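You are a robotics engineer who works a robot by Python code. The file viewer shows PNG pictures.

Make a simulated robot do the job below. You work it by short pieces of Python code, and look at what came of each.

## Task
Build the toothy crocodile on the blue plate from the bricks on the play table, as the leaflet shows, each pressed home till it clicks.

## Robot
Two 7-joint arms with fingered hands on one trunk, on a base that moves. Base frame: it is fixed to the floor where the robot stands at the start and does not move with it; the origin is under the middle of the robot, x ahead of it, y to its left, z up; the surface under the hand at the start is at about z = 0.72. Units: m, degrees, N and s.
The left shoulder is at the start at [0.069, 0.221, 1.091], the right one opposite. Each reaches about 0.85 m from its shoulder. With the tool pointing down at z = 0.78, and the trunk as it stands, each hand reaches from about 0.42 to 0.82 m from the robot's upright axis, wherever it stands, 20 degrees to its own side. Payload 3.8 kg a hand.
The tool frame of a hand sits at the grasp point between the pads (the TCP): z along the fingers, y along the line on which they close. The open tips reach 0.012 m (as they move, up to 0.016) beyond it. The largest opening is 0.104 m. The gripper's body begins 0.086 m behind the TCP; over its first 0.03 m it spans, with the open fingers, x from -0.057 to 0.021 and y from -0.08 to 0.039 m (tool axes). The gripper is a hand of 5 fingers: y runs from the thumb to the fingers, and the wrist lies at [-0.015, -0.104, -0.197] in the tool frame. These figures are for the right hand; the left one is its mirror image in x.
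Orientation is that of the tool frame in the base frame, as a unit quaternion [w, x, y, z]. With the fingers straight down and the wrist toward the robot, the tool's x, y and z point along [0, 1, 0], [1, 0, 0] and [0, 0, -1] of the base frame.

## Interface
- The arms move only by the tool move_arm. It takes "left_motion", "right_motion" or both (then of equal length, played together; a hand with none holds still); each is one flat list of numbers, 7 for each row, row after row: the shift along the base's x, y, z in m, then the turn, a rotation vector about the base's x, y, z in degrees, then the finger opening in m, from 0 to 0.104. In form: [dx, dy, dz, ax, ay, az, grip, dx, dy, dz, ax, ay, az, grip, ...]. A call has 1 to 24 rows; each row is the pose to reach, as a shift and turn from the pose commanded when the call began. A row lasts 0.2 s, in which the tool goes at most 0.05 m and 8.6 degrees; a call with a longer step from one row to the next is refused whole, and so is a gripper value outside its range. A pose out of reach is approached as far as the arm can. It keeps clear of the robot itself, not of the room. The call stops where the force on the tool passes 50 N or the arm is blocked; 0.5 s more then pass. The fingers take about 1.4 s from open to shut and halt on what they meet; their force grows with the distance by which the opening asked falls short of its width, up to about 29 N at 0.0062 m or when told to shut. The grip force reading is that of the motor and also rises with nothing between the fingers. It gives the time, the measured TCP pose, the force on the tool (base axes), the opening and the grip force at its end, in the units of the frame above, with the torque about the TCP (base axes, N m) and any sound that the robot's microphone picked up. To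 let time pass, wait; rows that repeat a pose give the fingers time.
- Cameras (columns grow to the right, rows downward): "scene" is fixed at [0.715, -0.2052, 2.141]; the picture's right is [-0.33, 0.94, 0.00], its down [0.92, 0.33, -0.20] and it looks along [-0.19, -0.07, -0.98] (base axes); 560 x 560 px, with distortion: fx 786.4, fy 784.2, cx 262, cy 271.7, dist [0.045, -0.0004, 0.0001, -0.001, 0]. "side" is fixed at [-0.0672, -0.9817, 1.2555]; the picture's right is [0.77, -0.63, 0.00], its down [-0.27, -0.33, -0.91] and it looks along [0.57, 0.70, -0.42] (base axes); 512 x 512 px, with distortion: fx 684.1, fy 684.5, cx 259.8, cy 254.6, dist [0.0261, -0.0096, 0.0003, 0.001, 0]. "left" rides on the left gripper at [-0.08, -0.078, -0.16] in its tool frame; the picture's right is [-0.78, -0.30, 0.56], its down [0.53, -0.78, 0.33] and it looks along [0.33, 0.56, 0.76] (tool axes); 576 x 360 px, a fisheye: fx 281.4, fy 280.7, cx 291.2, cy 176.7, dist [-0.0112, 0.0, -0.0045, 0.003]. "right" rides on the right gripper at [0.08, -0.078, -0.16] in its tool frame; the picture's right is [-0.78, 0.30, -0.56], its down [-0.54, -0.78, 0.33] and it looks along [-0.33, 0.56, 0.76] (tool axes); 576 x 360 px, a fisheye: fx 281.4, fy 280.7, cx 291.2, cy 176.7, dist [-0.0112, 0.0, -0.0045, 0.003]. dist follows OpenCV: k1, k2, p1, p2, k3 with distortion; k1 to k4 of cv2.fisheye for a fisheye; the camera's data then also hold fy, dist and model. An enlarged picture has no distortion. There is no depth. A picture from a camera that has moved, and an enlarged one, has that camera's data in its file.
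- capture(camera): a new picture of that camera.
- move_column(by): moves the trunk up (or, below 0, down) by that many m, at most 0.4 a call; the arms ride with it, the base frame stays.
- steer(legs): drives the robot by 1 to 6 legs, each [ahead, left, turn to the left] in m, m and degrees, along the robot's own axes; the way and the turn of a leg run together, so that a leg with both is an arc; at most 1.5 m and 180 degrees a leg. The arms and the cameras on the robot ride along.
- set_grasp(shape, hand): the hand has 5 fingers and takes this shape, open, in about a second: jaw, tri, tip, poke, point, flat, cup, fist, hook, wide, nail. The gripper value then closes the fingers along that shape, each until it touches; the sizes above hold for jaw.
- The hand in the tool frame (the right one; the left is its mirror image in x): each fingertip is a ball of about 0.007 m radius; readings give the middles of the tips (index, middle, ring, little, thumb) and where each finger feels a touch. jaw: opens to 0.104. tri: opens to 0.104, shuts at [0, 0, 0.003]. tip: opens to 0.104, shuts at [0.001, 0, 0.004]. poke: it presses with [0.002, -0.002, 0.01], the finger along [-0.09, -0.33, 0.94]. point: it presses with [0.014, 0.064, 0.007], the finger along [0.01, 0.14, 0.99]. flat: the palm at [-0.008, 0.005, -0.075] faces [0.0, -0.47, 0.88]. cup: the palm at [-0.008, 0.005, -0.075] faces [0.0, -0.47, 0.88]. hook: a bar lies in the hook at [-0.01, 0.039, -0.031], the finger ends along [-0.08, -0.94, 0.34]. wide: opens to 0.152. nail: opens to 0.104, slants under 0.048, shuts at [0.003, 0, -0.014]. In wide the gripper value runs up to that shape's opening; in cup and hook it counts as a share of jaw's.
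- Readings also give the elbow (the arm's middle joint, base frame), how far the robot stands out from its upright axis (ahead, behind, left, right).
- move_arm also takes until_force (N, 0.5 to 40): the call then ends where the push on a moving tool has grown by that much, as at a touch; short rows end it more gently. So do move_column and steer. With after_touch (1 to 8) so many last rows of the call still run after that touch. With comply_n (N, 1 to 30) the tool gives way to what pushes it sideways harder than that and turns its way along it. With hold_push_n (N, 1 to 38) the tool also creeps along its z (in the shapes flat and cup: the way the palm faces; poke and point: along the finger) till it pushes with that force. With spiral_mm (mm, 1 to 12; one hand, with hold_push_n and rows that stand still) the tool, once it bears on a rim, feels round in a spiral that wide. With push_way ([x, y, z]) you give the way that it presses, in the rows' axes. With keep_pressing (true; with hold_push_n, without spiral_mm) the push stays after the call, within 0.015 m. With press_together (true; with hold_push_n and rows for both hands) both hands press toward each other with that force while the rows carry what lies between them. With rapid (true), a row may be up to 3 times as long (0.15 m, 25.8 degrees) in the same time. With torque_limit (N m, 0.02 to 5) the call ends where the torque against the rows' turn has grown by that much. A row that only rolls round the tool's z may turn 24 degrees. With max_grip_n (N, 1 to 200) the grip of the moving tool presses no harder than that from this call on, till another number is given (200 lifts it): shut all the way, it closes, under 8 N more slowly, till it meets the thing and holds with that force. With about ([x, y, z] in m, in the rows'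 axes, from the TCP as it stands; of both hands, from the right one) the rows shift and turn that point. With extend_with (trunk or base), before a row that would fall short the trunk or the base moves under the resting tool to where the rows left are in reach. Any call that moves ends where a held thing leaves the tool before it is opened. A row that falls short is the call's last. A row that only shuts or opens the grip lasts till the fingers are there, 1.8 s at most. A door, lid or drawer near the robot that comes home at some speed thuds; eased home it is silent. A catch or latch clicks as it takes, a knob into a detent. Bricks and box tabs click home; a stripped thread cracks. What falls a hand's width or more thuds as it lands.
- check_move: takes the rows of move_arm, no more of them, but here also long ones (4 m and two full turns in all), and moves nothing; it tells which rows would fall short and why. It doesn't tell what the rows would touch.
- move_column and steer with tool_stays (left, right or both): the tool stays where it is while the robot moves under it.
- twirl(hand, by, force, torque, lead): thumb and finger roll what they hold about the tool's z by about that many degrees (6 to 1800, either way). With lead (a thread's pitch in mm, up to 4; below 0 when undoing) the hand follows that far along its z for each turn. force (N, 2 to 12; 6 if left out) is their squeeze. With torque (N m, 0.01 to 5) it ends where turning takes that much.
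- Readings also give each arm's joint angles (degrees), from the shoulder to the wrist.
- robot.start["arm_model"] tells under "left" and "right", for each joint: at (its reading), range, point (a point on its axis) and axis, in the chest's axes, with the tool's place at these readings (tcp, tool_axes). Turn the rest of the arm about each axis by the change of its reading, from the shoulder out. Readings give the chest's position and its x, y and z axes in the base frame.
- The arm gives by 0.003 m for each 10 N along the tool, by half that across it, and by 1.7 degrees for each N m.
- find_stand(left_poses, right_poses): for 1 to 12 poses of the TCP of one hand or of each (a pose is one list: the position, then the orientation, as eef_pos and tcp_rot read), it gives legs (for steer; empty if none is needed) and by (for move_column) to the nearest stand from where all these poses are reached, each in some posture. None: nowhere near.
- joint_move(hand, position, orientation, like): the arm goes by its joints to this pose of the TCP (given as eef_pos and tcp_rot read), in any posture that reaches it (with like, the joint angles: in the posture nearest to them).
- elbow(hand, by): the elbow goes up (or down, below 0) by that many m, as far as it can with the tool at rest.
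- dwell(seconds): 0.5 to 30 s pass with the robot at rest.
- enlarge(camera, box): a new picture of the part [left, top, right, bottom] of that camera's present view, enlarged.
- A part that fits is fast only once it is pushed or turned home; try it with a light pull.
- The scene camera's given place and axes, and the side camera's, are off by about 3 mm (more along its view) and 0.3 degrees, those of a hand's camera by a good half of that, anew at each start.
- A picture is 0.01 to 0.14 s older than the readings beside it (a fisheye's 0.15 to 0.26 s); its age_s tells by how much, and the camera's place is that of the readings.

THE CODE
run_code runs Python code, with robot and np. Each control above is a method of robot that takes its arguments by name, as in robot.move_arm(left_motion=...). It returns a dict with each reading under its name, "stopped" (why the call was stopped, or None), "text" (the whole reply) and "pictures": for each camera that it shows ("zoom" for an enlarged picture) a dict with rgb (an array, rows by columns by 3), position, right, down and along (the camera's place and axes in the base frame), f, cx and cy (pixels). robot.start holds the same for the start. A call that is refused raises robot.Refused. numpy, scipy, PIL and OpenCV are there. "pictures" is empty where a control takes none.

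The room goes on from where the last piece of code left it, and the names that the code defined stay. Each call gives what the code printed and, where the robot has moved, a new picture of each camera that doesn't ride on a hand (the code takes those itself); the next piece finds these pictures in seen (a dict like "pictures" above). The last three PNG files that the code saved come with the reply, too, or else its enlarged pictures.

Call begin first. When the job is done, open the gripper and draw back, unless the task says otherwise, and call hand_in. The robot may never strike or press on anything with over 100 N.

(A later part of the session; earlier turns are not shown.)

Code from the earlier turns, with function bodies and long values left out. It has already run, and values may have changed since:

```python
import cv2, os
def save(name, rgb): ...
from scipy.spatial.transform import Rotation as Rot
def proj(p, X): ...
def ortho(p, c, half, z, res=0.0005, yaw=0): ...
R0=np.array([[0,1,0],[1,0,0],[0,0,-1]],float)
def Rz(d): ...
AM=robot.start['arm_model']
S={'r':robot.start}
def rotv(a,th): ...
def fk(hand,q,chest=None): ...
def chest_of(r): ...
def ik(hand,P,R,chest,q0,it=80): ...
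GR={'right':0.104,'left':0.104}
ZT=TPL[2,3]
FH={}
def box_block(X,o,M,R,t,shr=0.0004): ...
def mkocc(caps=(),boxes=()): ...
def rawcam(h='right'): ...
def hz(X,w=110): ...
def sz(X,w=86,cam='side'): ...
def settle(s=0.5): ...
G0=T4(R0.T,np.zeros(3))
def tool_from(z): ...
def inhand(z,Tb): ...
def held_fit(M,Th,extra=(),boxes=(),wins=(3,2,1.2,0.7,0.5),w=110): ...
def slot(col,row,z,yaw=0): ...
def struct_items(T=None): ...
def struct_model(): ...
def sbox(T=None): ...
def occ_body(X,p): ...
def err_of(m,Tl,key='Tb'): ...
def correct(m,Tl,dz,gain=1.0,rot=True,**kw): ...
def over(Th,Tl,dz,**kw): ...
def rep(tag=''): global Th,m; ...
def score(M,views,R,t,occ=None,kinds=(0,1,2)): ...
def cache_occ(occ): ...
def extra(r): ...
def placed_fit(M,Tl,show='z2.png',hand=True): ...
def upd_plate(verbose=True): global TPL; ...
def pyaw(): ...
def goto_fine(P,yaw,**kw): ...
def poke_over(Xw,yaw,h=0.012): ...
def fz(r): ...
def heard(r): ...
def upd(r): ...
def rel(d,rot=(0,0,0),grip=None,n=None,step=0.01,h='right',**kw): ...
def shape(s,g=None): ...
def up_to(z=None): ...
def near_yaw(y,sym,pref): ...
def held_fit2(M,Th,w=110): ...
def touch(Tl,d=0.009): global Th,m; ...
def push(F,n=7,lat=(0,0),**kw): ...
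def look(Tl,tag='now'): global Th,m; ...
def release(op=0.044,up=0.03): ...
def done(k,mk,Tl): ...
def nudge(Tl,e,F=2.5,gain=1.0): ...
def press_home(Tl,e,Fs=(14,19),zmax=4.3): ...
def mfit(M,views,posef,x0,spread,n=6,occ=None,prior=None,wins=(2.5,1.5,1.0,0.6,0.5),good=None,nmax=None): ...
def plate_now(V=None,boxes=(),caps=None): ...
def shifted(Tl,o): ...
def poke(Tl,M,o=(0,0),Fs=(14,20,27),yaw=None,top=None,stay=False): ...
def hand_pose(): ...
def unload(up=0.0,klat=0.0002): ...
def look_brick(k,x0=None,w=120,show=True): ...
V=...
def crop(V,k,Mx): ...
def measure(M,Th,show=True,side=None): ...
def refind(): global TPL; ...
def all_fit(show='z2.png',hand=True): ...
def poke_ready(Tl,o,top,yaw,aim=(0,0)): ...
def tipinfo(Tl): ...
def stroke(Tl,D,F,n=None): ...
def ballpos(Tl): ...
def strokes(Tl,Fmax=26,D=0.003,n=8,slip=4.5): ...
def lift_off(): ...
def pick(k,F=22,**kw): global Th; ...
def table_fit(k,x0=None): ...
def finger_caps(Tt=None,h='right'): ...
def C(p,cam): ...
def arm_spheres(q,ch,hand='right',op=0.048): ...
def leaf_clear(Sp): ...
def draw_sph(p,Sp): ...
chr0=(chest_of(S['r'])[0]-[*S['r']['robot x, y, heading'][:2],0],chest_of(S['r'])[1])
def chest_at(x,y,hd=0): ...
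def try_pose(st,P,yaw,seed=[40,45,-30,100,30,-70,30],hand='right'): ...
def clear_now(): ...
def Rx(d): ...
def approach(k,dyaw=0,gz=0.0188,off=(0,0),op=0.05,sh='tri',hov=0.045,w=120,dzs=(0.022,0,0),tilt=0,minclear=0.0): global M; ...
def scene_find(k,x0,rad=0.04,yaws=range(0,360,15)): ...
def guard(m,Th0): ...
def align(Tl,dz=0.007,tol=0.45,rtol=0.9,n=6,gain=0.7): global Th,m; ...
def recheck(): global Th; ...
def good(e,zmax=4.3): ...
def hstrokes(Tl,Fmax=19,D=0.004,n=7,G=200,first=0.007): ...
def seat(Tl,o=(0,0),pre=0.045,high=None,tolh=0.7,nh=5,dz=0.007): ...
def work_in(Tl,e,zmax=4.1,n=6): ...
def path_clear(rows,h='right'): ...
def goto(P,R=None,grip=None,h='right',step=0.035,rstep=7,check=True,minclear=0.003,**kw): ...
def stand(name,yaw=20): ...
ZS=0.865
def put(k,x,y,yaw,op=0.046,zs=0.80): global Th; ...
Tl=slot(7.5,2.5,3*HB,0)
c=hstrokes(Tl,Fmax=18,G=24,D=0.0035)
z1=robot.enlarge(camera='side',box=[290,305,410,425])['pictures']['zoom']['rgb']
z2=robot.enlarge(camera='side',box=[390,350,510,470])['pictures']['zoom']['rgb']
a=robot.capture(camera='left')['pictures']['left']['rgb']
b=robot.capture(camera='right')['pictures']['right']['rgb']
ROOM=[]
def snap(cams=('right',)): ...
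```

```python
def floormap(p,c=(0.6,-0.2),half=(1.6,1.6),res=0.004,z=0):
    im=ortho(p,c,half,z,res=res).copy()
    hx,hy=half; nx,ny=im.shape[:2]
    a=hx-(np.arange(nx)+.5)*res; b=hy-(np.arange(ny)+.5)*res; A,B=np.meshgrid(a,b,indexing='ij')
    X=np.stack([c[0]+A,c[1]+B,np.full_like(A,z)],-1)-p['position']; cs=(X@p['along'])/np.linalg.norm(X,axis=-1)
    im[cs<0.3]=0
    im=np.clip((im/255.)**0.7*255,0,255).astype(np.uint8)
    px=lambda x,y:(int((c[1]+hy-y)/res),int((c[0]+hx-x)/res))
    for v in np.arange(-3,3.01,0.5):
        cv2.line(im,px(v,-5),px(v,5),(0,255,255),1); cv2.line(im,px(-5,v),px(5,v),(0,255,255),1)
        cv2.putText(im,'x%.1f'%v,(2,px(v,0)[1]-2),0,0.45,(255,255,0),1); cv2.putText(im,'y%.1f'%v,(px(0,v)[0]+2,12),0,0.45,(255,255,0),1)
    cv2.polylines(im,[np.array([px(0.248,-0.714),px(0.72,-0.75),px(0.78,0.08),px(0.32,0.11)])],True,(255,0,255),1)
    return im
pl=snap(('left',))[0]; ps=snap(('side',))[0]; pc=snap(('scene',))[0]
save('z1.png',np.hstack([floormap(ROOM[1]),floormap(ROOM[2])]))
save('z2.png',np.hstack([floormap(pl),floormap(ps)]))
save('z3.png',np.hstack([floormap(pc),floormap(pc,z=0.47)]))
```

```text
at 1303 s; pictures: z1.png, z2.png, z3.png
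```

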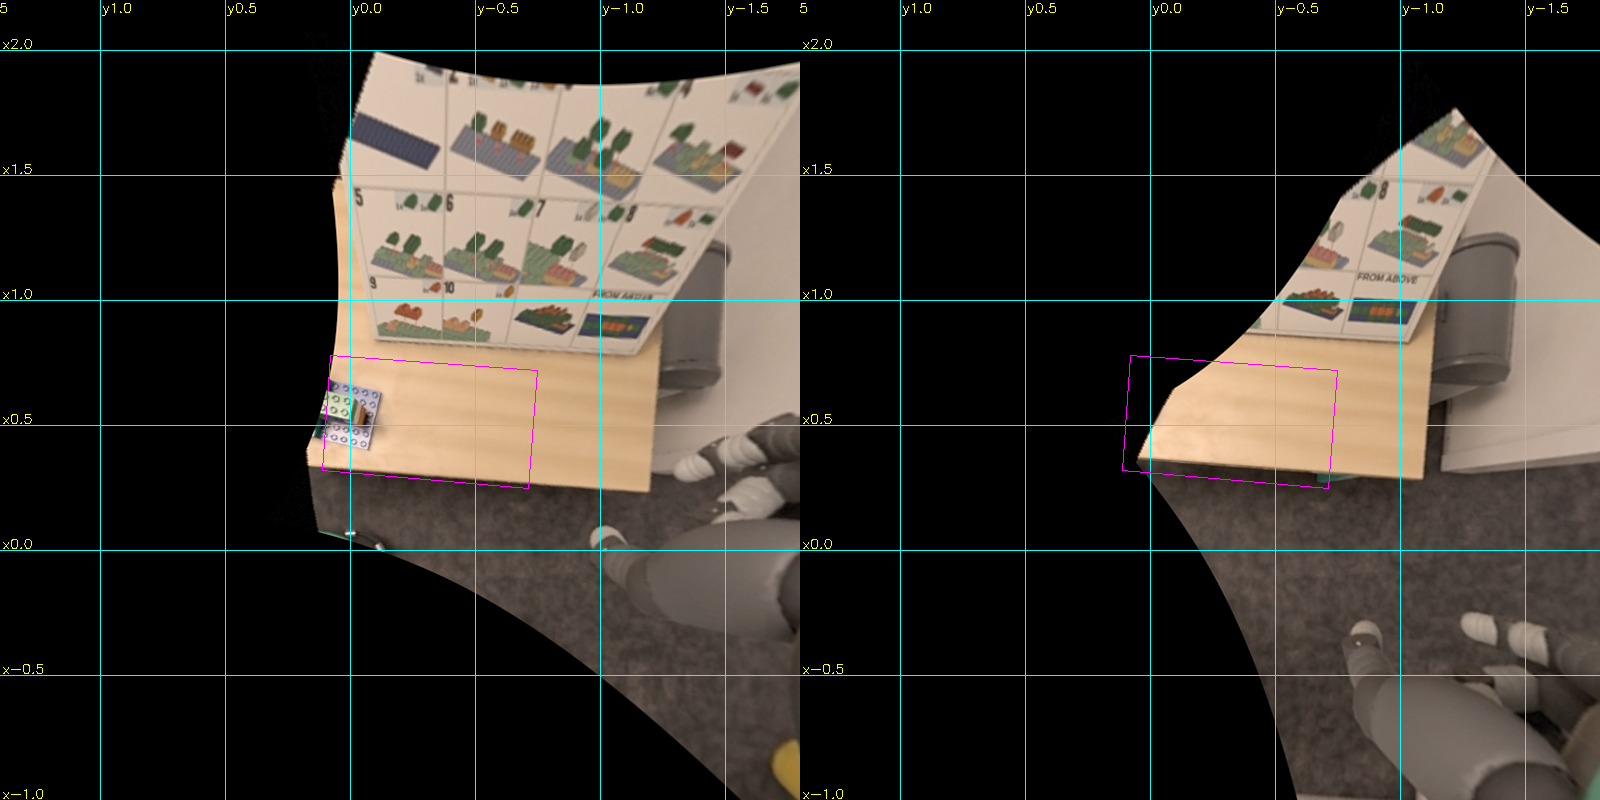

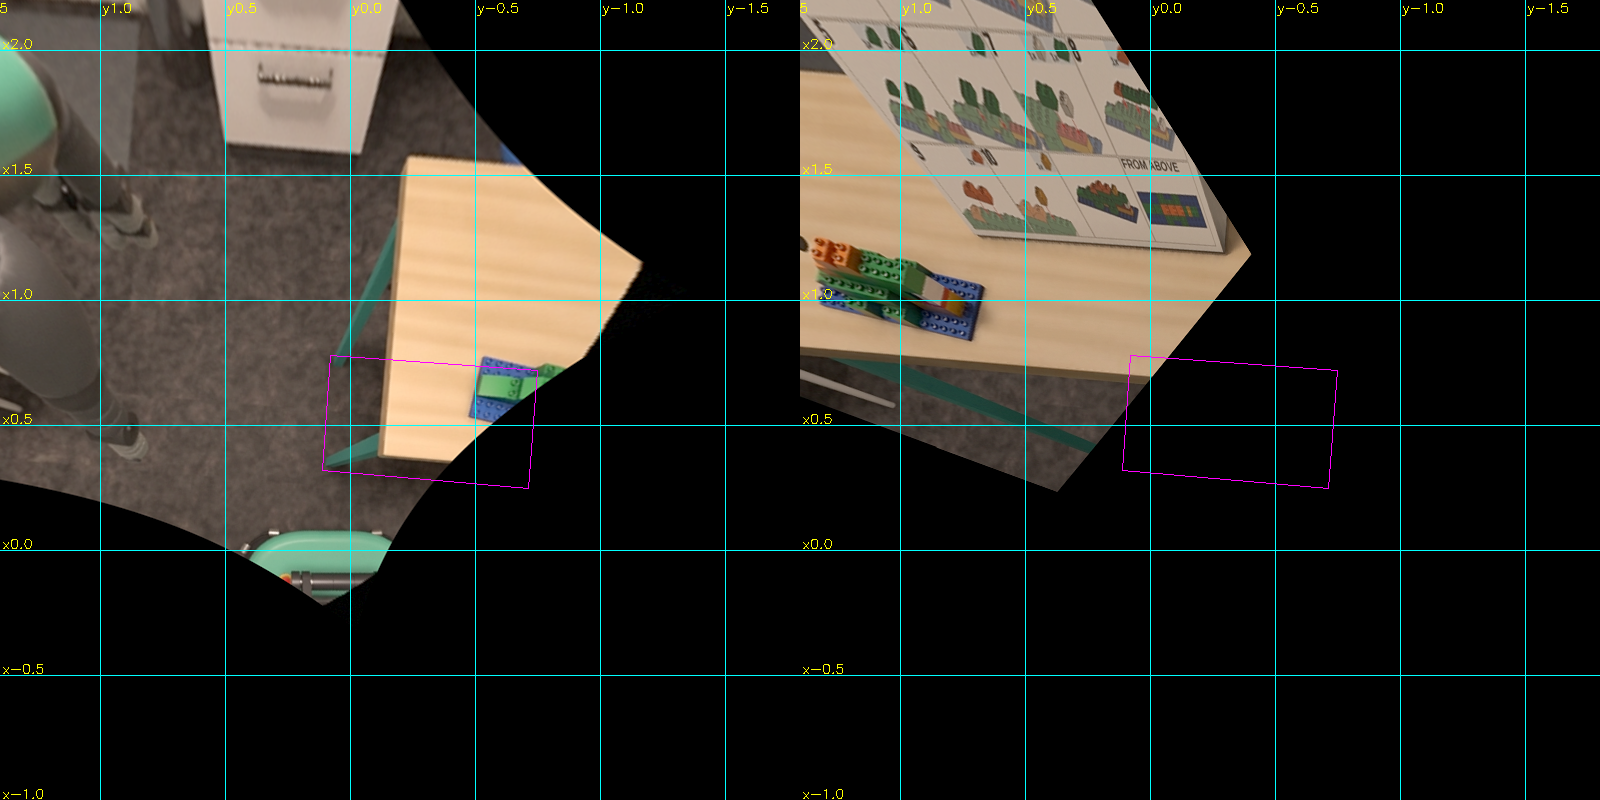

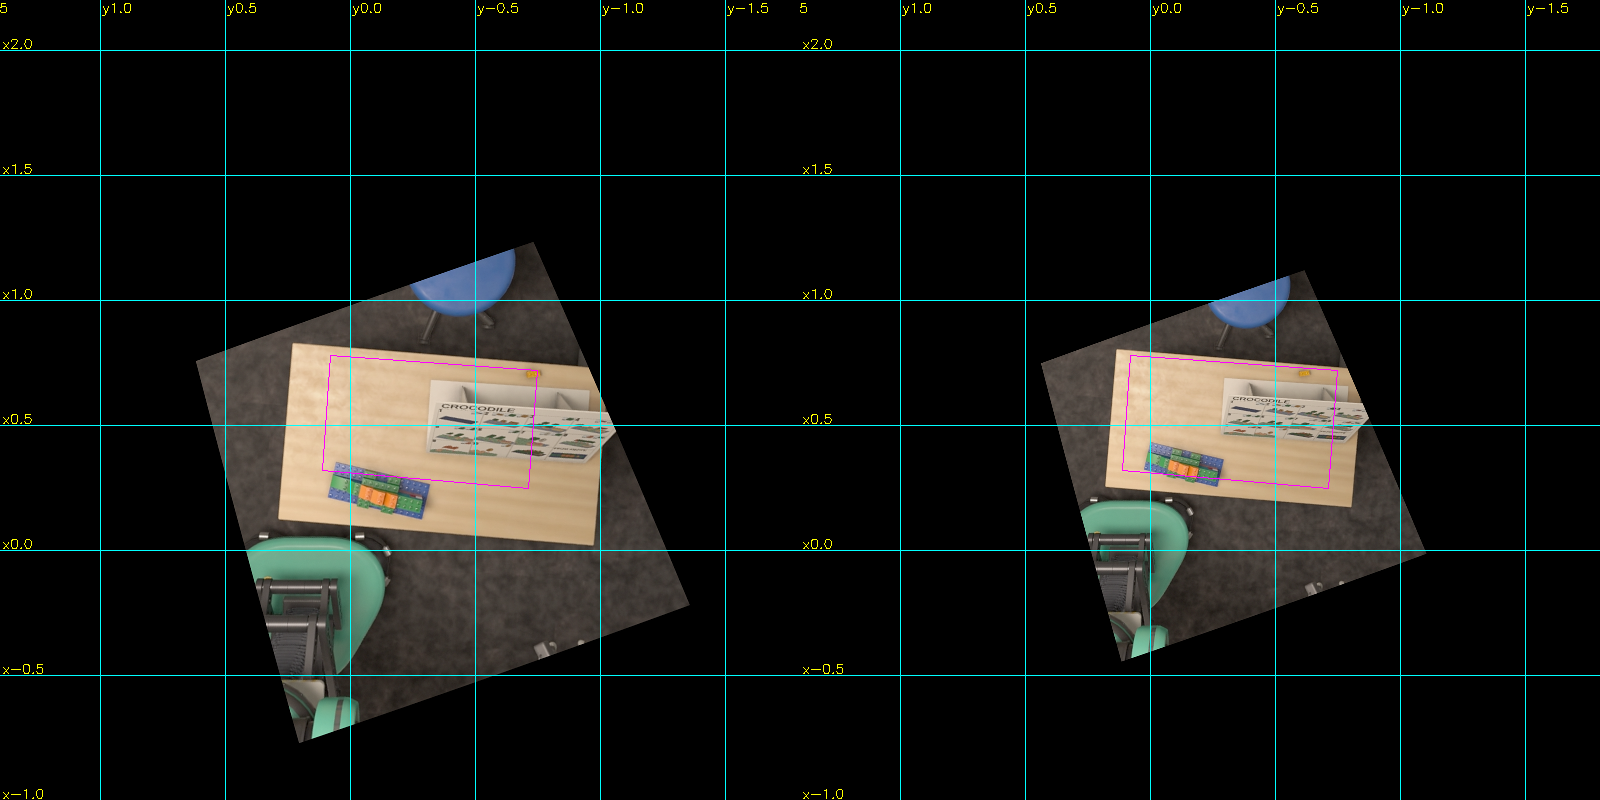

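```python
goto((0.25,-0.45,1.03),-40); goto((0.33,-0.15,1.0),20); settle()
pts=np.array(AM['right']['point']); print(np.round(pts,3), AM['right']['range'], np.linalg.norm(pts[3]-pts[1]),np.linalg.norm(pts[5]-pts[3]), chr0)
print(R0, G0)
b=FH['y21']; PB=np.array([b[0]*1e-3,b[1]*1e-3,ZT+0.018])
def Ry(a): return rotv(np.array([0,1.,0]),np.radians(a))
res=[]
for st in [(1.10,0.17,-90),(1.10,0.25,-90),(1.08,0.22,-75),(1.08,0.30,-70),(1.05,0.35,-60)]:
    for dy in (0,-90):
        for tx in ((0,10,20) if dy==0 else (0,)):
            for ty in ((0,-15) if dy==0 else (0,15,30,45)):
                R=Rz(b[2]+dy)@Rx(-tx if dy==0 else ty)@Ry(ty if dy==0 else 0)@R0
                best=None
                for seed in ([40,45,-30,100,30,-70,30],[-42,112,16,87,62,-53,108]):
                    c=chest_at(*st); q,err,mg,p_=ik('right',PB,R,c,seed,80); cl,i=leaf_clear(arm_spheres(q,c))
                    if best is None or (err<0.003 and (best[0]>0.003 or cl>best[2])) or (best[0]>0.003 and err<best[0]): best=(err,mg,cl,i,q,p_)
                print(st,dy,tx,ty,'err %.3f mg %d leaf %.3f (%d)'%best[:4],np.round(best[4]),'wr',np.round(best[5][5],2),'el',np.round(best[5][3],2))
```

```text
[[ 0.04  -0.152  0.   ]
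 [ 0.04  -0.221  0.   ]
 [ 0.041 -0.303 -0.031]
 [ 0.065 -0.501 -0.085]
 [ 0.128 -0.461 -0.006]
 [ 0.226 -0.329  0.145]
 [ 0.267 -0.328  0.108]] [[-66.0, 170.0], [-23.0, 147.0], [-147.0, 147.0], [2.0, 144.0], [-164.0, 164.0], [-115.0, 115.0], [-172.0, 172.0]] 0.29350512772352044 0.3292596088195453 (array([0.0311, 0.0018, 1.098 ]), array([[ 0.9783, -0.0007,  0.2071],
       [ 0.0007,  1.    ,  0.0004],
       [-0.2071, -0.0003,  0.9783]]))
[[ 0.  1.  0.]
 [ 1.  0.  0.]
 [ 0.  0. -1.]] [[ 0.  1.  0.  0.]
 [ 1.  0.  0.  0.]
 [ 0.  0. -1.  0.]
 [ 0.  0.  0.  1.]]
(1.1, 0.17, -90) 0 0 0 err 0.000 mg 32 leaf -0.008 (20) [ 70.  31. -32.  34.  56. -52. -23.] wr [ 0.67 -0.45  0.93] el [ 0.75 -0.13  0.97]
(1.1, 0.17, -90) 0 0 -15 err 0.000 mg 51 leaf 0.000 (20) [ 55.  39. -29.  54.  63. -37. -20.] wr [ 0.67 -0.4   0.9 ] el [ 0.71 -0.08  0.93]
(1.1, 0.17, -90) 0 10 0 err 0.000 mg 43 leaf 0.016 (20) [ 66.  33. -36.  46.  45. -51. -12.] wr [ 0.71 -0.45  0.93] el [ 0.74 -0.12  0.96]
(1.1, 0.17, -90) 0 10 -15 err 0.000 mg 57 leaf 0.019 (20) [ 53.  41. -33.  60.  48. -35. -10.] wr [ 0.69 -0.4   0.9 ] el [ 0.7  -0.07  0.93]
(1.1, 0.17, -90) 0 20 0 err 0.000 mg 50 leaf 0.046 (20) [ 64.  34. -40.  52.  32. -51.  -4.] wr [ 0.74 -0.44  0.93] el [ 0.74 -0.11  0.95]
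(1.1, 0.17, -90) 0 20 -15 err 0.000 mg 62 leaf 0.043 (20) [ 52.  41. -36.  64.  32. -35.  -1.] wr [ 0.72 -0.4   0.9 ] el [ 0.7  -0.07  0.93]
(1.1, 0.17, -90) -90 0 0 err 0.028 mg 17 leaf 0.093 (28) [ 79.  12. -29.  19.  -6. -78.  85.] wr [ 0.81 -0.5   0.94] el [ 0.83 -0.18  1.  ]
(1.1, 0.17, -90) -90 0 15 err 0.000 mg 38 leaf 0.098 (28) [ 66.  17. -21.  40. -10. -74.  92.] wr [ 0.8  -0.47  0.92] el [ 0.81 -0.14  0.95]
(1.1, 0.17, -90) -90 0 30 err 0.000 mg 40 leaf 0.100 (31) [ 51.  17. -10.  60. -16. -67.  97.] wr [ 0.79 -0.43  0.9 ] el [ 0.8  -0.1   0.89]
(1.1, 0.17, -90) -90 0 45 err 0.000 mg 35 leaf 0.103 (31) [ 40.  13.  -0.  68. -24. -53. 103.] wr [ 0.78 -0.39  0.87] el [ 0.82 -0.06  0.85]
(1.1, 0.25, -90) 0 0 0 err 0.069 mg 7 leaf 0.018 (20) [ 83.  20. -43.  10.  66. -43. -32.] wr [ 0.7  -0.4   0.93] el [ 0.8  -0.09  1.02]
(1.1, 0.25, -90) 0 0 -15 err 0.046 mg 6 leaf 0.035 (20) [ 79.  21. -45.   9.  92. -31. -51.] wr [ 0.69 -0.38  0.89] el [ 0.79 -0.09  1.  ]
(1.1, 0.25, -90) 0 10 0 err 0.053 mg 8 leaf 0.035 (20) [ 83.  19. -53.  10.  62. -38. -26.] wr [ 0.73 -0.4   0.93] el [ 0.81 -0.1   1.02]
(1.1, 0.25, -90) 0 10 -15 err 0.033 mg 3 leaf 0.047 (20) [ 81.  19. -56.   6.  93. -25. -51.] wr [ 0.71 -0.38  0.89] el [ 0.81 -0.09  1.  ]
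(1.1, 0.25, -90) 0 20 0 err 0.040 mg 7 leaf 0.056 (20) [ 84.  17. -62.  10.  55. -35. -18.] wr [ 0.75 -0.41  0.92] el [ 0.82 -0.1   1.01]
(1.1, 0.25, -90) 0 20 -15 err 0.007 mg 6 leaf 0.052 (20) [ 81.  18. -56.   8.  73. -19. -39.] wr [ 0.72 -0.39  0.9 ] el [ 0.81 -0.09  1.  ]
(1.1, 0.25, -90) -90 0 0 err 0.119 mg 23 leaf 0.087 (28) [ 78.  14. -31.  25.  -4. -76.  86.] wr [ 0.81 -0.42  0.95] el [ 0.83 -0.09  0.99]
(1.1, 0.25, -90) -90 0 15 err 0.063 mg 15 leaf 0.089 (28) [ 80.  11. -25.  17. -10. -63.  93.] wr [ 0.8  -0.42  0.94] el [ 0.84 -0.1   1.  ]
(1.1, 0.25, -90) -90 0 30 err 0.023 mg 16 leaf 0.095 (31) [ 75.  11. -12.  19. -22. -50. 102.] wr [ 0.79 -0.41  0.91] el [ 0.83 -0.09  0.98]
(1.1, 0.25, -90) -90 0 45 err 0.000 mg 21 leaf 0.103 (31) [ 68.  10.  -5.  23. -35. -37. 116.] wr [ 0.78 -0.39  0.87] el [ 0.83 -0.08  0.95]
(1.08, 0.22, -75) 0 0 0 err 0.000 mg 34 leaf -0.009 (20) [ 62.  45. -24.  36.  59. -52. -22.] wr [ 0.67 -0.45  0.93] el [ 0.74 -0.13  0.97]
(1.08, 0.22, -75) 0 0 -15 err 0.000 mg 52 leaf -0.000 (20) [ 44.  52. -20.  54.  69. -34. -18.] wr [ 0.67 -0.4   0.9 ] el [ 0.7  -0.08  0.95]
(1.08, 0.22, -75) 0 10 0 err 0.000 mg 44 leaf 0.016 (20) [ 58.  47. -28.  47.  48. -50. -11.] wr [ 0.71 -0.45  0.93] el [ 0.73 -0.12  0.96]
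(1.08, 0.22, -75) 0 10 -15 err 0.000 mg 58 leaf 0.018 (20) [ 42.  54. -25.  61.  53. -32.  -5.] wr [ 0.69 -0.4   0.9 ] el [ 0.69 -0.07  0.95]
(1.08, 0.22, -75) 0 20 0 err 0.000 mg 51 leaf 0.046 (20) [ 55.  48. -31.  54.  36. -50.  -2.] wr [ 0.74 -0.44  0.93] el [ 0.73 -0.11  0.96]
(1.08, 0.22, -75) 0 20 -15 err 0.000 mg 63 leaf 0.043 (20) [ 41.  54. -27.  65.  35. -33.   5.] wr [ 0.72 -0.4   0.9 ] el [ 0.69 -0.07  0.95]
(1.08, 0.22, -75) -90 0 0 err 0.025 mg 0 leaf 0.093 (28) [ 86.  22. -23.   2. -10. -69.  85.] wr [ 0.81 -0.5   0.94] el [ 0.86 -0.19  1.04]
(1.08, 0.22, -75) -90 0 15 err 0.000 mg 40 leaf 0.098 (28) [ 60.  29. -10.  43.  -9. -75.  91.] wr [ 0.8  -0.47  0.92] el [ 0.81 -0.14  0.94]
(1.08, 0.22, -75) -90 0 30 err 0.000 mg 48 leaf 0.100 (31) [ 45.  27.   3.  61. -15. -67.  97.] wr [ 0.79 -0.43  0.9 ] el [ 0.8  -0.1   0.89]
(1.08, 0.22, -75) -90 0 45 err 0.000 mg 41 leaf 0.103 (31) [ 36.  19.  16.  69. -24. -52. 101.] wr [ 0.78 -0.39  0.87] el [ 0.82 -0.06  0.85]
(1.08, 0.3, -70) 0 0 0 err 0.072 mg 3 leaf 0.023 (20) [ 81.  38. -27.   6.  60. -47. -38.] wr [ 0.71 -0.41  0.94] el [ 0.82 -0.12  1.03]
(1.08, 0.3, -70) 0 0 -15 err 0.036 mg 17 leaf 0.026 (20) [ 67.  44. -25.  19.  80. -35. -45.] wr [ 0.68 -0.39  0.9 ] el [ 0.78 -0.09  0.99]
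(1.08, 0.3, -70) 0 10 0 err 0.038 mg 8 leaf 0.033 (20) [ 79.  39. -36.  10.  57. -40. -30.] wr [ 0.72 -0.42  0.94] el [ 0.82 -0.11  1.02]
(1.08, 0.3, -70) 0 10 -15 err 0.003 mg 8 leaf 0.032 (20) [ 72.  40. -19.  11.  67. -28. -50.] wr [ 0.69 -0.4   0.9 ] el [ 0.8 -0.1  1. ]
(1.08, 0.3, -70) 0 20 0 err 0.026 mg 6 leaf 0.057 (20) [ 80.  36. -44.   8.  49. -36. -23.] wr [ 0.75 -0.42  0.93] el [ 0.83 -0.12  1.02]
(1.08, 0.3, -70) 0 20 -15 err 0.000 mg 27 leaf 0.046 (20) [ 62.  44. -28.  30.  50. -26. -24.] wr [ 0.72 -0.4   0.9 ] el [ 0.78 -0.08  0.97]
(1.08, 0.3, -70) -90 0 0 err 0.100 mg 18 leaf 0.088 (28) [ 77.  31. -20.  20.  -6. -76.  81.] wr [ 0.82 -0.44  0.96] el [ 0.85 -0.12  1.01]
(1.08, 0.3, -70) -90 0 15 err 0.047 mg 0 leaf 0.094 (28) [ 84.  29. -14.   2. -15. -55.  92.] wr [ 0.8  -0.43  0.94] el [ 0.86 -0.13  1.04]
(1.08, 0.3, -70) -90 0 30 err 0.004 mg 11 leaf 0.100 (31) [ 74.  30.  -7.  13. -19. -47. 103.] wr [ 0.79 -0.42  0.9 ] el [ 0.84 -0.11  1.  ]
(1.08, 0.3, -70) -90 0 45 err 0.000 mg 37 leaf 0.103 (31) [ 53.  25.  16.  40. -30. -41. 106.] wr [ 0.78 -0.39  0.87] el [ 0.84 -0.07  0.91]
(1.05, 0.35, -60) 0 0 0 err 0.105 mg 15 leaf 0.029 (20) [ 70.  49. -19.  18.  57. -50. -31.] wr [ 0.72 -0.4   0.94] el [ 0.8  -0.09  1.01]
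(1.05, 0.35, -60) 0 0 -15 err 0.063 mg 6 leaf 0.040 (20) [ 69.  48. -19.   9.  83. -34. -53.] wr [ 0.7  -0.38  0.9 ] el [ 0.81 -0.09  1.  ]
(1.05, 0.35, -60) 0 10 0 err 0.080 mg 15 leaf 0.046 (20) [ 71.  48. -26.  17.  51. -45. -26.] wr [ 0.74 -0.4   0.94] el [ 0.81 -0.09  1.01]
(1.05, 0.35, -60) 0 10 -15 err 0.038 mg 20 leaf 0.043 (20) [ 62.  53. -37.  22.  83. -25. -36.] wr [ 0.71 -0.38  0.9 ] el [ 0.78 -0.07  0.99]
(1.05, 0.35, -60) 0 20 0 err 0.058 mg 15 leaf 0.066 (20) [ 72.  46. -36.  17.  43. -40. -18.] wr [ 0.77 -0.41  0.93] el [ 0.82 -0.09  1.01]
(1.05, 0.35, -60) 0 20 -15 err 0.017 mg 14 leaf 0.054 (20) [ 69.  51. -58.  17.  84. -18. -31.] wr [ 0.73 -0.39  0.89] el [ 0.8  -0.08  0.99]
(1.05, 0.35, -60) -90 0 0 err 0.126 mg 0 leaf 0.087 (28) [ 86.  37. -18.   2. -11. -67.  81.] wr [ 0.82 -0.42  0.97] el [ 0.87 -0.11  1.05]
(1.05, 0.35, -60) -90 0 15 err 0.073 mg 1 leaf 0.095 (28) [ 82.  38. -11.   4. -14. -56.  90.] wr [ 0.8  -0.42  0.94] el [ 0.86 -0.11  1.04]
(1.05, 0.35, -60) -90 0 30 err 0.028 mg 15 leaf 0.095 (20) [ 68.  38.   6.  17. -22. -48. 100.] wr [ 0.79 -0.4   0.91] el [ 0.84 -0.09  0.99]
(1.05, 0.35, -60) -90 0 45 err 0.000 mg 16 leaf 0.103 (31) [ 63.  36.  14.  18. -35. -34. 116.] wr [ 0.78 -0.39  0.87] el [ 0.84 -0.08  0.97]
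at 1308 s; pictures: scene, side
```

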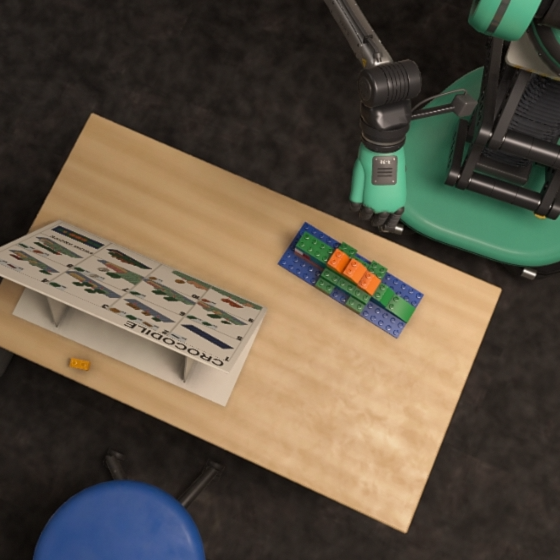

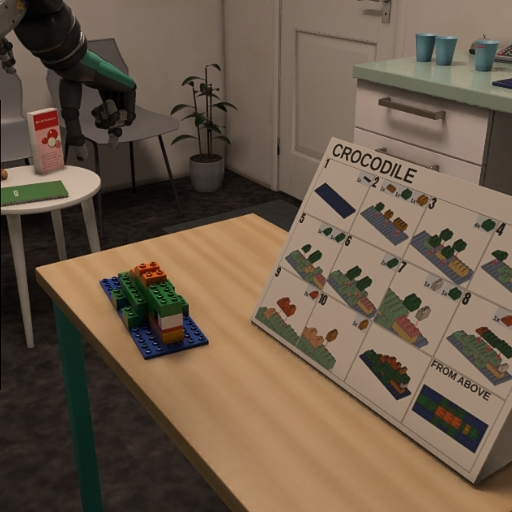

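```python
GR['left']=0.104
n0=len(ROOM)
goto((0.36,0.45,1.05),30,h='left'); settle(1.0); snap(('left',))
goto((0.25,0.55,1.05),75,h='left'); settle(1.0); snap(('left',))
goto((0.42,0.35,1.10),-35,h='left'); settle(1.0); snap(('left',))
V=ROOM[n0:]
save('z1.png',cv2.resize(np.clip(np.vstack([p['rgb'] for p in V])*1.2,0,255).astype(np.uint8),None,fx=1.7,fy=1.7))
save('z2.png',np.hstack([floormap(p,c=(0.6,0.6),half=(1.4,1.2)) for p in V]))
print(S['r']['text'])
```

```text
Traceback (most recent call last):
  File "code117", line 4, in <module>
    goto((0.25,0.55,1.05),75,h='left'); settle(1.0); snap(('left',))
    ~~~~^^^^^^^^^^^^^^^^^^^^^^^^^^^^^^
  File "code89", line 21, in goto
    if not ok: raise RuntimeError(tx)
               ^^^^^^^^^^^^^^^^^^^^^^
RuntimeError: left hand would fall short: row 5, 6, 7 (row 5: joint 1, 6 at its end (1 is at the shoulder); short by 0.006 m and 2.0 degrees; another posture of the arm reaches the last pose; with extend_with the robot looks for a place from which the rows are in reach)
left fingertips at the last pose, as now bent (base frame): [[0.27, 0.603, 1.047], [0.254, 0.609, 1.046], [0.238, 0.614, 1.05], [0.223, 0.615, 1.069], [0.234, 0.492, 1.048]]
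at 1310 s; pictures: scene, side
```

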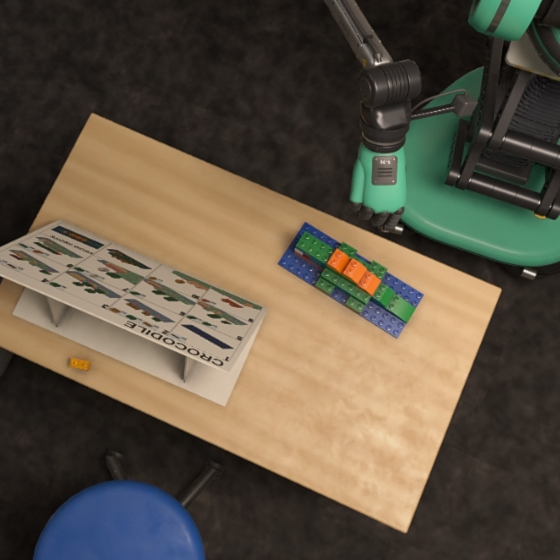

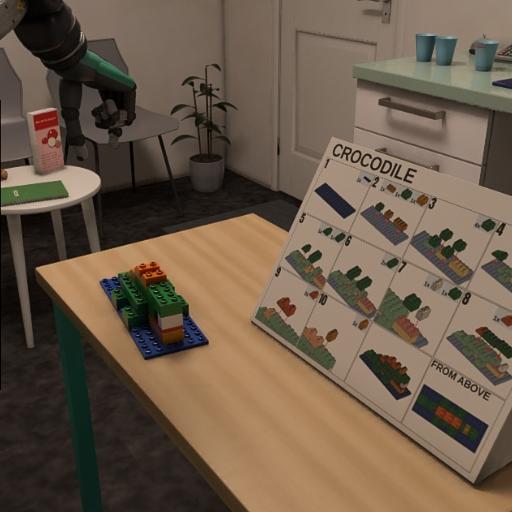

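```python
goto((0.28,0.68,1.0),75,h='left'); settle(1.0); snap(('left',))
goto((0.42,0.35,1.08),-30,h='left'); settle(1.0); snap(('left',))
V=ROOM[n0:]
save('z1.png',cv2.resize(np.clip(np.vstack([p['rgb'] for p in V])*1.2,0,255).astype(np.uint8),None,fx=1.7,fy=1.7))
save('z2.png',np.hstack([floormap(p,c=(0.6,0.6),half=(1.4,1.2)) for p in V]))
print(S['r']['text'])
```

```text
clock: 1318.0
left_eef_pos: [0.4208, 0.3499, 1.0804]
left_tcp_rot: [0.002, 0.865, 0.503, 0.002]
left_contact_force: [-0.6, 0.7, -0.2]
left_mean force: [-0.23, 0.11, 0.28]
left_moment: [-0.03, -0.02, 0.06]
left_opening: 0.1036
left_grasp_force: 0.0
left_shape: jaw
left_fingertips: [[-0.0053, 0.0578, 0.0027], [0.0115, 0.0595, 0.0042], [0.0282, 0.0605, 0.0003], [0.0437, 0.0568, -0.019], [0.0004, -0.0586, 0.0021]]
left_joint angles: [93.3, 56.9, -45.1, 102.3, 84.2, -91.0, 11.6]
left_elbow: [0.1274, 0.5774, 1.0759]
right_eef_pos: [0.3311, -0.1509, 0.9985]
right_tcp_rot: [-0.005, 0.574, 0.819, 0.001]
right_contact_force: [0.1, 0.3, 0.1]
right_mean force: [0.08, 0.14, -0.15]
right_moment: [0.0, -0.02, -0.01]
right_opening: 0.0451
right_grasp_force: 0.0
right_shape: tip
right_fingertips: [[0.0002, 0.0288, 0.0044], [-0.01, -0.0043, -0.0469], [-0.0254, -0.0067, -0.0575], [-0.0362, -0.0095, -0.0622], [0.0, -0.0299, 0.0028]]
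right_joint angles: [-31.6, 92.0, 65.1, 128.0, 91.4, -71.1, 22.3]
right_elbow: [-0.0171, -0.3887, 1.1028]
trunk travel left (down, up): [-0.171, 0.285]
robot x, y, heading: [-0.1234, 0.1259, 0.2]
stands out: [0.621, 0.392, 0.533, 0.579]
chest position: [-0.0871, 0.1225, 1.0916]
chest axes: [[0.9765, -0.0011, -0.2155], [0.0012, 1.0, 0.0], [0.2155, -0.0002, 0.9765]]
at 1318 s; pictures: scene, side, z1.png, z2.png
```

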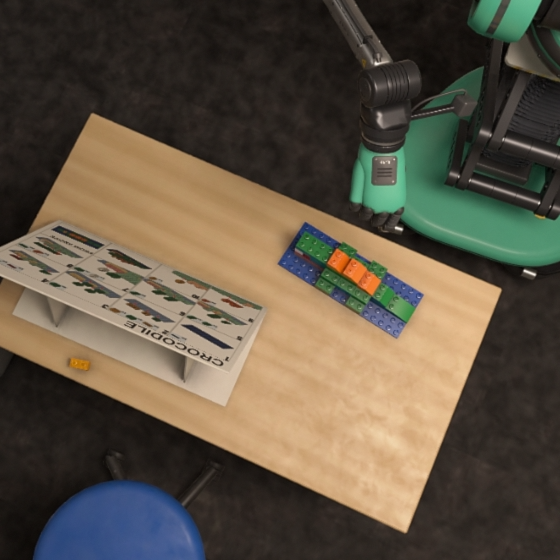

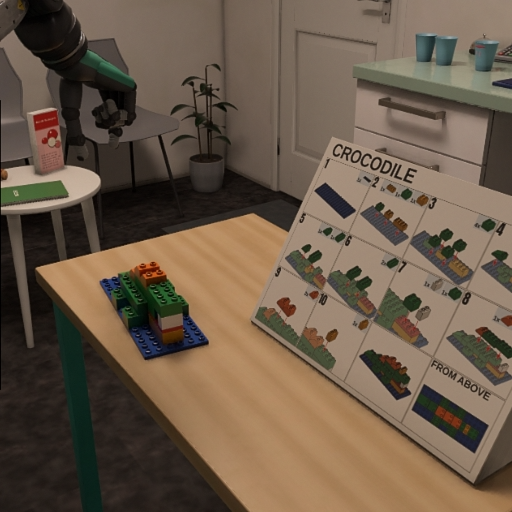

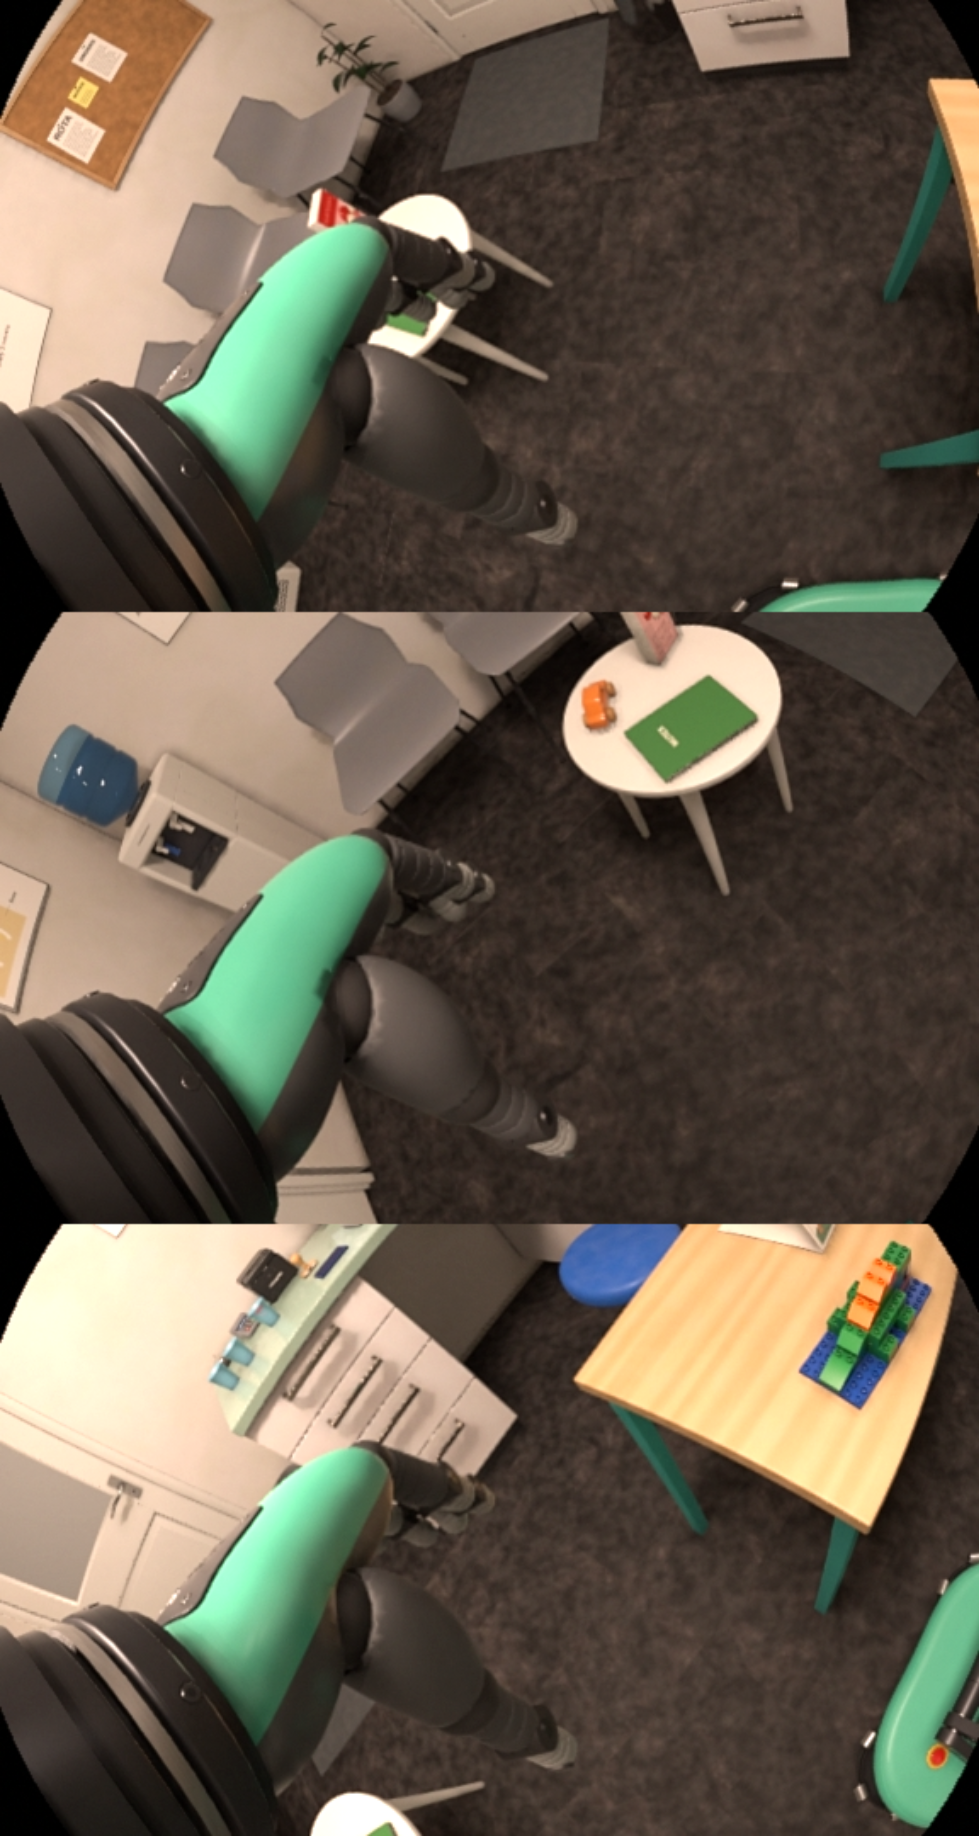

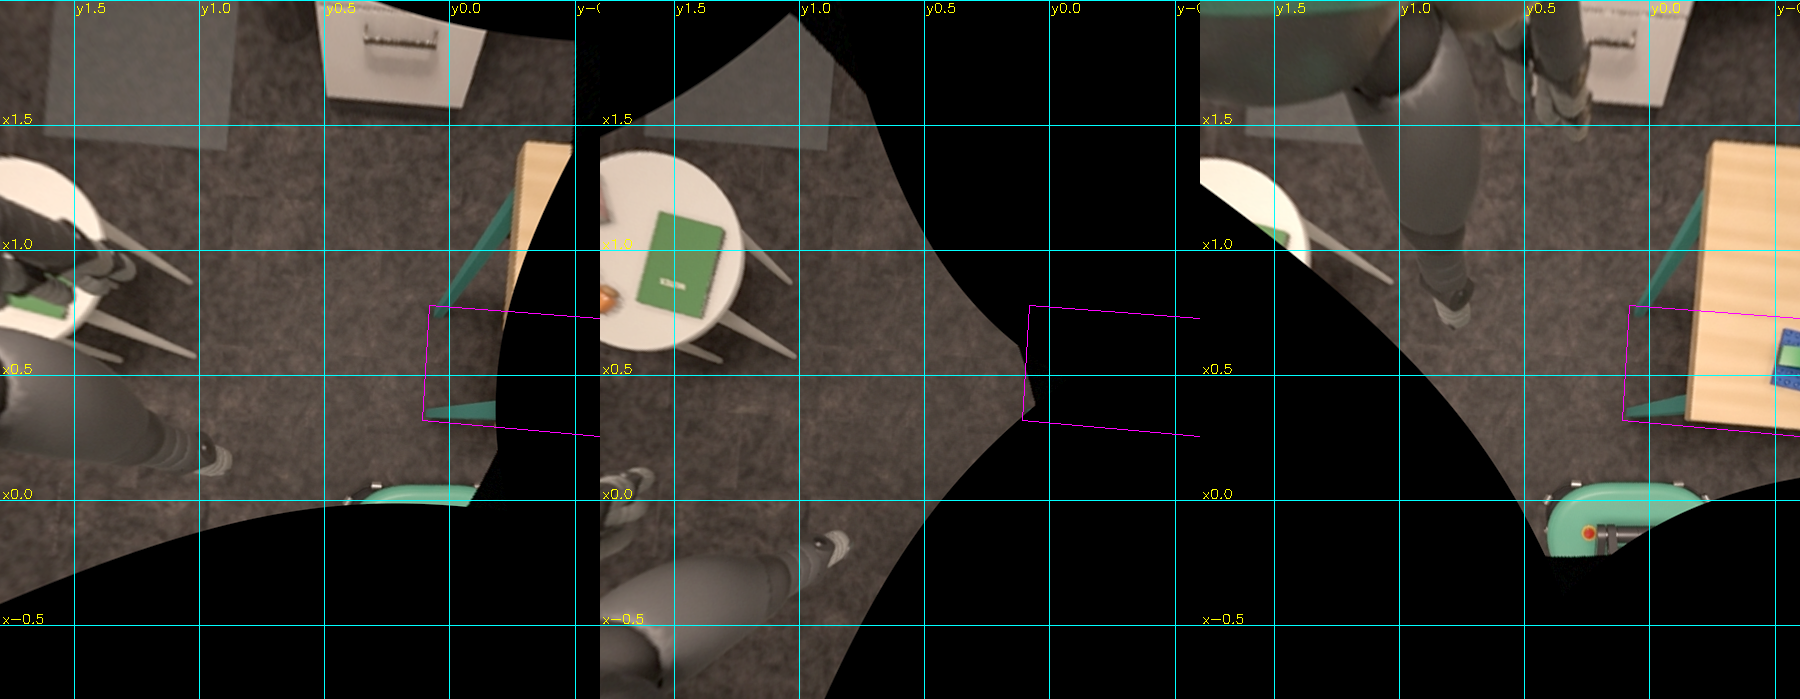

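```python
from scipy.optimize import least_squares
def tri2(obs,x0):
    r=least_squares(lambda X:np.concatenate([proj(p,X)-np.array(uv) for p,uv in obs]),x0); return np.round(r.x,3),np.round(r.fun,1)
ps=snap(('side',))[0]; pl=V[-1]
print('counter corner',tri2([(ps,(353,66)),(pl,(231/1.7,(1430-1224)/1.7))],[1.5,0.5,0.9]))
print('cup1 top',tri2([(ps,(426,34)),(pl,(217/1.7,(1368-1224)/1.7))],[1.6,0.4,1.0]))
print('cup3 top',tri2([(ps,(487,42)),(pl,(257/1.7,(1305-1224)/1.7))],[1.6,0.2,1.0]))
print('handle l',tri2([(ps,(381,100)),(pl,(287/1.7,(1395-1224)/1.7))],[1.5,0.4,0.8]))
c0=chest_at(0,0,0)
for q in ([20,10,0,120,0,-30,0],[10,8,0,130,0,-40,0],[0,10,-10,130,0,-40,0],[30,10,-20,125,0,-60,0]):
    P,R,p_,ax=fk('left',q,c0); Sp=arm_spheres(np.array(q,float),c0,'left',0.104)
    print(q,np.round(P,3),np.round(R[:,2],2),'el',np.round(p_[3],2),'max y',(Sp[:,1]+Sp[:,3]).max().round(3),'max x',(Sp[:,0]+Sp[:,3]).max().round(3),'min z',(Sp[:,2]-Sp[:,3]).min().round(3))
print(AM['left']['range'])
```

```text
counter corner (array([1.491, 0.479, 0.897]), array([ 0.1, -0.2,  0.3,  0.2]))
cup1 top (array([1.688, 0.372, 0.981]), array([-0.1,  0.6, -0.9, -0.6]))
cup3 top (array([1.698, 0.166, 0.979]), array([-0.1,  0.4, -0.6, -0.4]))
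handle l (array([1.462, 0.334, 0.823]), array([ 0.1, -0.2,  0.3,  0.2]))
[20, 10, 0, 120, 0, -30, 0] [0.64  0.241 0.98 ] [ 0.87  0.1  -0.47] el [0.14 0.27 0.81] max y 0.37 max x 0.681 min z 0.741
[10, 8, 0, 130, 0, -40, 0] [0.585 0.228 0.932] [ 0.78  0.08 -0.62] el [0.09 0.26 0.8 ] max y 0.36 max x 0.634 min z 0.733
[0, 10, -10, 130, 0, -40, 0] [0.536 0.144 0.833] [ 0.64 -0.03 -0.77] el [0.04 0.27 0.8 ] max y 0.365 max x 0.595 min z 0.735
[30, 10, -20, 125, 0, -60, 0] [0.599 0.085 0.966] [ 0.7  -0.   -0.72] el [0.19 0.26 0.82] max y 0.358 max x 0.652 min z 0.752
[[-66.0, 170.0], [-23.0, 147.0], [-147.0, 147.0], [2.0, 144.0], [-164.0, 164.0], [-115.0, 115.0], [-172.0, 172.0]]
at 1318 s; pictures: none, as the robot has not moved
```

```python
half=[(0.235,0),(0.235,0.17),(0.21,0.235),(0.15,0.295),(0.02,0.295),(-0.15,0.24),(-0.33,0.14),(-0.395,0.06),(-0.395,0)]
OUT=np.array(half+[(x,-y) for x,y in half[::-1]][1:]); OUT=np.vstack([np.linspace(OUT[i],OUT[i+1],6) for i in range(len(OUT)-1)])
def seg(P,a,b):
    a=np.array(a);b=np.array(b); t=np.clip((P-a)@(b-a)/((b-a)@(b-a)),0,1); return np.linalg.norm(P-a-t[:,None]*(b-a),axis=1)
STC=np.array([1.04,-0.38]); STL=[STC+0.24*np.array([np.cos(a),np.sin(a)]) for a in np.radians(156.5+72*np.arange(5))]
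def base_clear(x,y,hd):
    P=OUT@Rz(hd)[:2,:2].T+[x,y]
    d={'legFL':np.linalg.norm(P-[0.35,0.08],axis=1).min()-0.025,'legBL':np.linalg.norm(P-[0.745,0.05],axis=1).min()-0.025,
       'desk':seg(P,(1.47,0.48),(1.43,-0.1)).min(),'side':np.linalg.norm(P-[0.72,1.17],axis=1).min()-0.225,
       'stool':min(seg(P,STC,l).min() for l in STL)-0.035}
    k=min(d,key=d.get); return round(d[k],3),k,{a:round(float(v),2) for a,v in d.items()}
RG=Rz(b[2])@Rx(-25)@Ry(-10)@R0
out=[]
for hd in (-90,-80,-70,-60,-50,-40):
    for x in np.arange(1.0,1.16,0.02):
        for y in np.arange(0.16,0.34,0.02):
            cl=base_clear(x,y,hd)
            if cl[0]<0.04: continue
            c=chest_at(x,y,hd); sh=fk('right',[0]*7,c)[2][1]; wr=PB+RG@np.array([-0.015,-0.104,-0.197])
            out.append((round(np.linalg.norm(sh-wr),3),round(x,2),round(y,2),hd,cl[0],cl[1]))
for cmin in (0.04,0.055,0.07,0.085):
    print(cmin,sorted([o for o in out if o[4]>=cmin])[:3])
for q in ([90,15,-20,110,0,-60,0],[90,20,-40,110,30,-70,0],[100,20,-50,100,60,-80,0],[95,30,-50,110,70,-85,20]):
    P,R,p_,ax=fk('left',q,c0); Sp=arm_spheres(np.array(q,float),c0,'left',0.104)
    print(q,np.round(P,3),np.round(R[:,2],2),'el',np.round(p_[3],2),'max y',(Sp[:,1]+Sp[:,3]).max().round(3),'max x',(Sp[:,0]+Sp[:,3]).max().round(3),'min z',(Sp[:,2]-Sp[:,3]).min().round(3))
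```

```text
0.04 [(np.float64(0.521), np.float64(1.04), np.float64(0.24), -50, np.float64(0.046), 'legBL'), (np.float64(0.521), np.float64(1.06), np.float64(0.22), -60, np.float64(0.045), 'stool'), (np.float64(0.528), np.float64(1.02), np.float64(0.26), -40, np.float64(0.045), 'legBL')]
0.055 [(np.float64(0.546), np.float64(1.02), np.float64(0.28), -40, np.float64(0.056), 'legBL'), (np.float64(0.546), np.float64(1.06), np.float64(0.26), -50, np.float64(0.065), 'stool'), (np.float64(0.553), np.float64(1.04), np.float64(0.28), -40, np.float64(0.072), 'stool')]
0.07 [(np.float64(0.553), np.float64(1.04), np.float64(0.28), -40, np.float64(0.072), 'stool'), (np.float64(0.561), np.float64(1.06), np.float64(0.28), -40, np.float64(0.07), 'stool'), (np.float64(0.563), np.float64(1.06), np.float64(0.28), -50, np.float64(0.079), 'desk')]
0.085 [(np.float64(0.57), np.float64(1.04), np.float64(0.3), -40, np.float64(0.085), 'legBL'), (np.float64(0.578), np.float64(1.06), np.float64(0.3), -40, np.float64(0.089), 'desk'), (np.float64(0.588), np.float64(1.04), np.float64(0.32), -40, np.float64(0.094), 'legBL')]
[90, 15, -20, 110, 0, -60, 0] [0.567 0.144 1.454] [0.98 0.18 0.01] el [0.35 0.29 1.06] max y 0.383 max x 0.584 min z 0.983
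[90, 20, -40, 110, 30, -70, 0] [ 0.588 -0.012  1.252] [ 0.87 -0.05 -0.49] el [0.35 0.31 1.05] max y 0.392 max x 0.622 min z 0.968
[100, 20, -50, 100, 60, -80, 0] [ 0.555 -0.047  1.163] [ 0.53 -0.02 -0.85] el [0.35 0.3  1.1 ] max y 0.385 max x 0.596 min z 1.01
[95, 30, -50, 110, 70, -85, 20] [ 0.505 -0.005  1.1  ] [ 0.22 -0.07 -0.97] el [0.33 0.35 1.08] max y 0.431 max x 0.566 min z 0.987
at 1318 s; pictures: none, as the robot has not moved
```

```python
qL=[102,24,-48,100,60,-80,0]
P,R,p_,ax=fk('left',qL,chest_of(S['r'])); qq=Rot.from_matrix(R).as_quat(); print(np.round(P,3))
r=upd(robot.joint_move(hand='left',position=[float(v) for v in P],orientation=[float(qq[3]),*map(float,qq[:3])],like=qL)); r=settle(1.0)
print(r['stopped'],r['left_eef_pos'],r['left_joint angles'],r['left_elbow'],r['stands out'],r['robot x, y, heading'])
WAY=[(-0.123,0.126,0),(-0.10,0.53,0),(0.60,0.53,0),(0.95,0.53,-50),(1.03,0.40,-50),(1.055,0.28,-50)]
def way_check(W):
    for a,b_ in zip(W[:-1],W[1:]):
        cs=[]; lc=[]
        for t in np.linspace(0,1,11):
            s=np.array(a)+(np.array(b_)-np.array(a))*t; cs.append(base_clear(*s)[:2]); c=chest_at(*s)
            lc.append(min(leaf_clear(arm_spheres(np.array(S['r'][h+'_joint angles']),c,h))[0] for h in('left','right')))
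        print(a,b_,min(cs),round(min(lc),3))
way_check(WAY)
```

```text
[0.451 0.11  1.183]
None [0.4516, 0.1109, 1.1828] [127.1, 35.3, -79.8, 100.1, 78.5, -59.0, 8.5] [0.1809, 0.4852, 1.1994] [0.629, 0.392, 0.435, 0.579] [-0.1234, 0.1259, 0.2]
(-0.123, 0.126, 0) (-0.1, 0.53, 0) (np.float64(0.206), 'legFL') 0.269
(-0.1, 0.53, 0) (0.6, 0.53, 0) (np.float64(0.12), 'side') 0.249
(0.6, 0.53, 0) (0.95, 0.53, -50) (np.float64(0.075), 'side') 0.239
(0.95, 0.53, -50) (1.03, 0.4, -50) (np.float64(0.075), 'side') 0.222
(1.03, 0.4, -50) (1.055, 0.28, -50) (np.float64(0.075), 'legBL') 0.128
at 1321 s; pictures: scene, side
```

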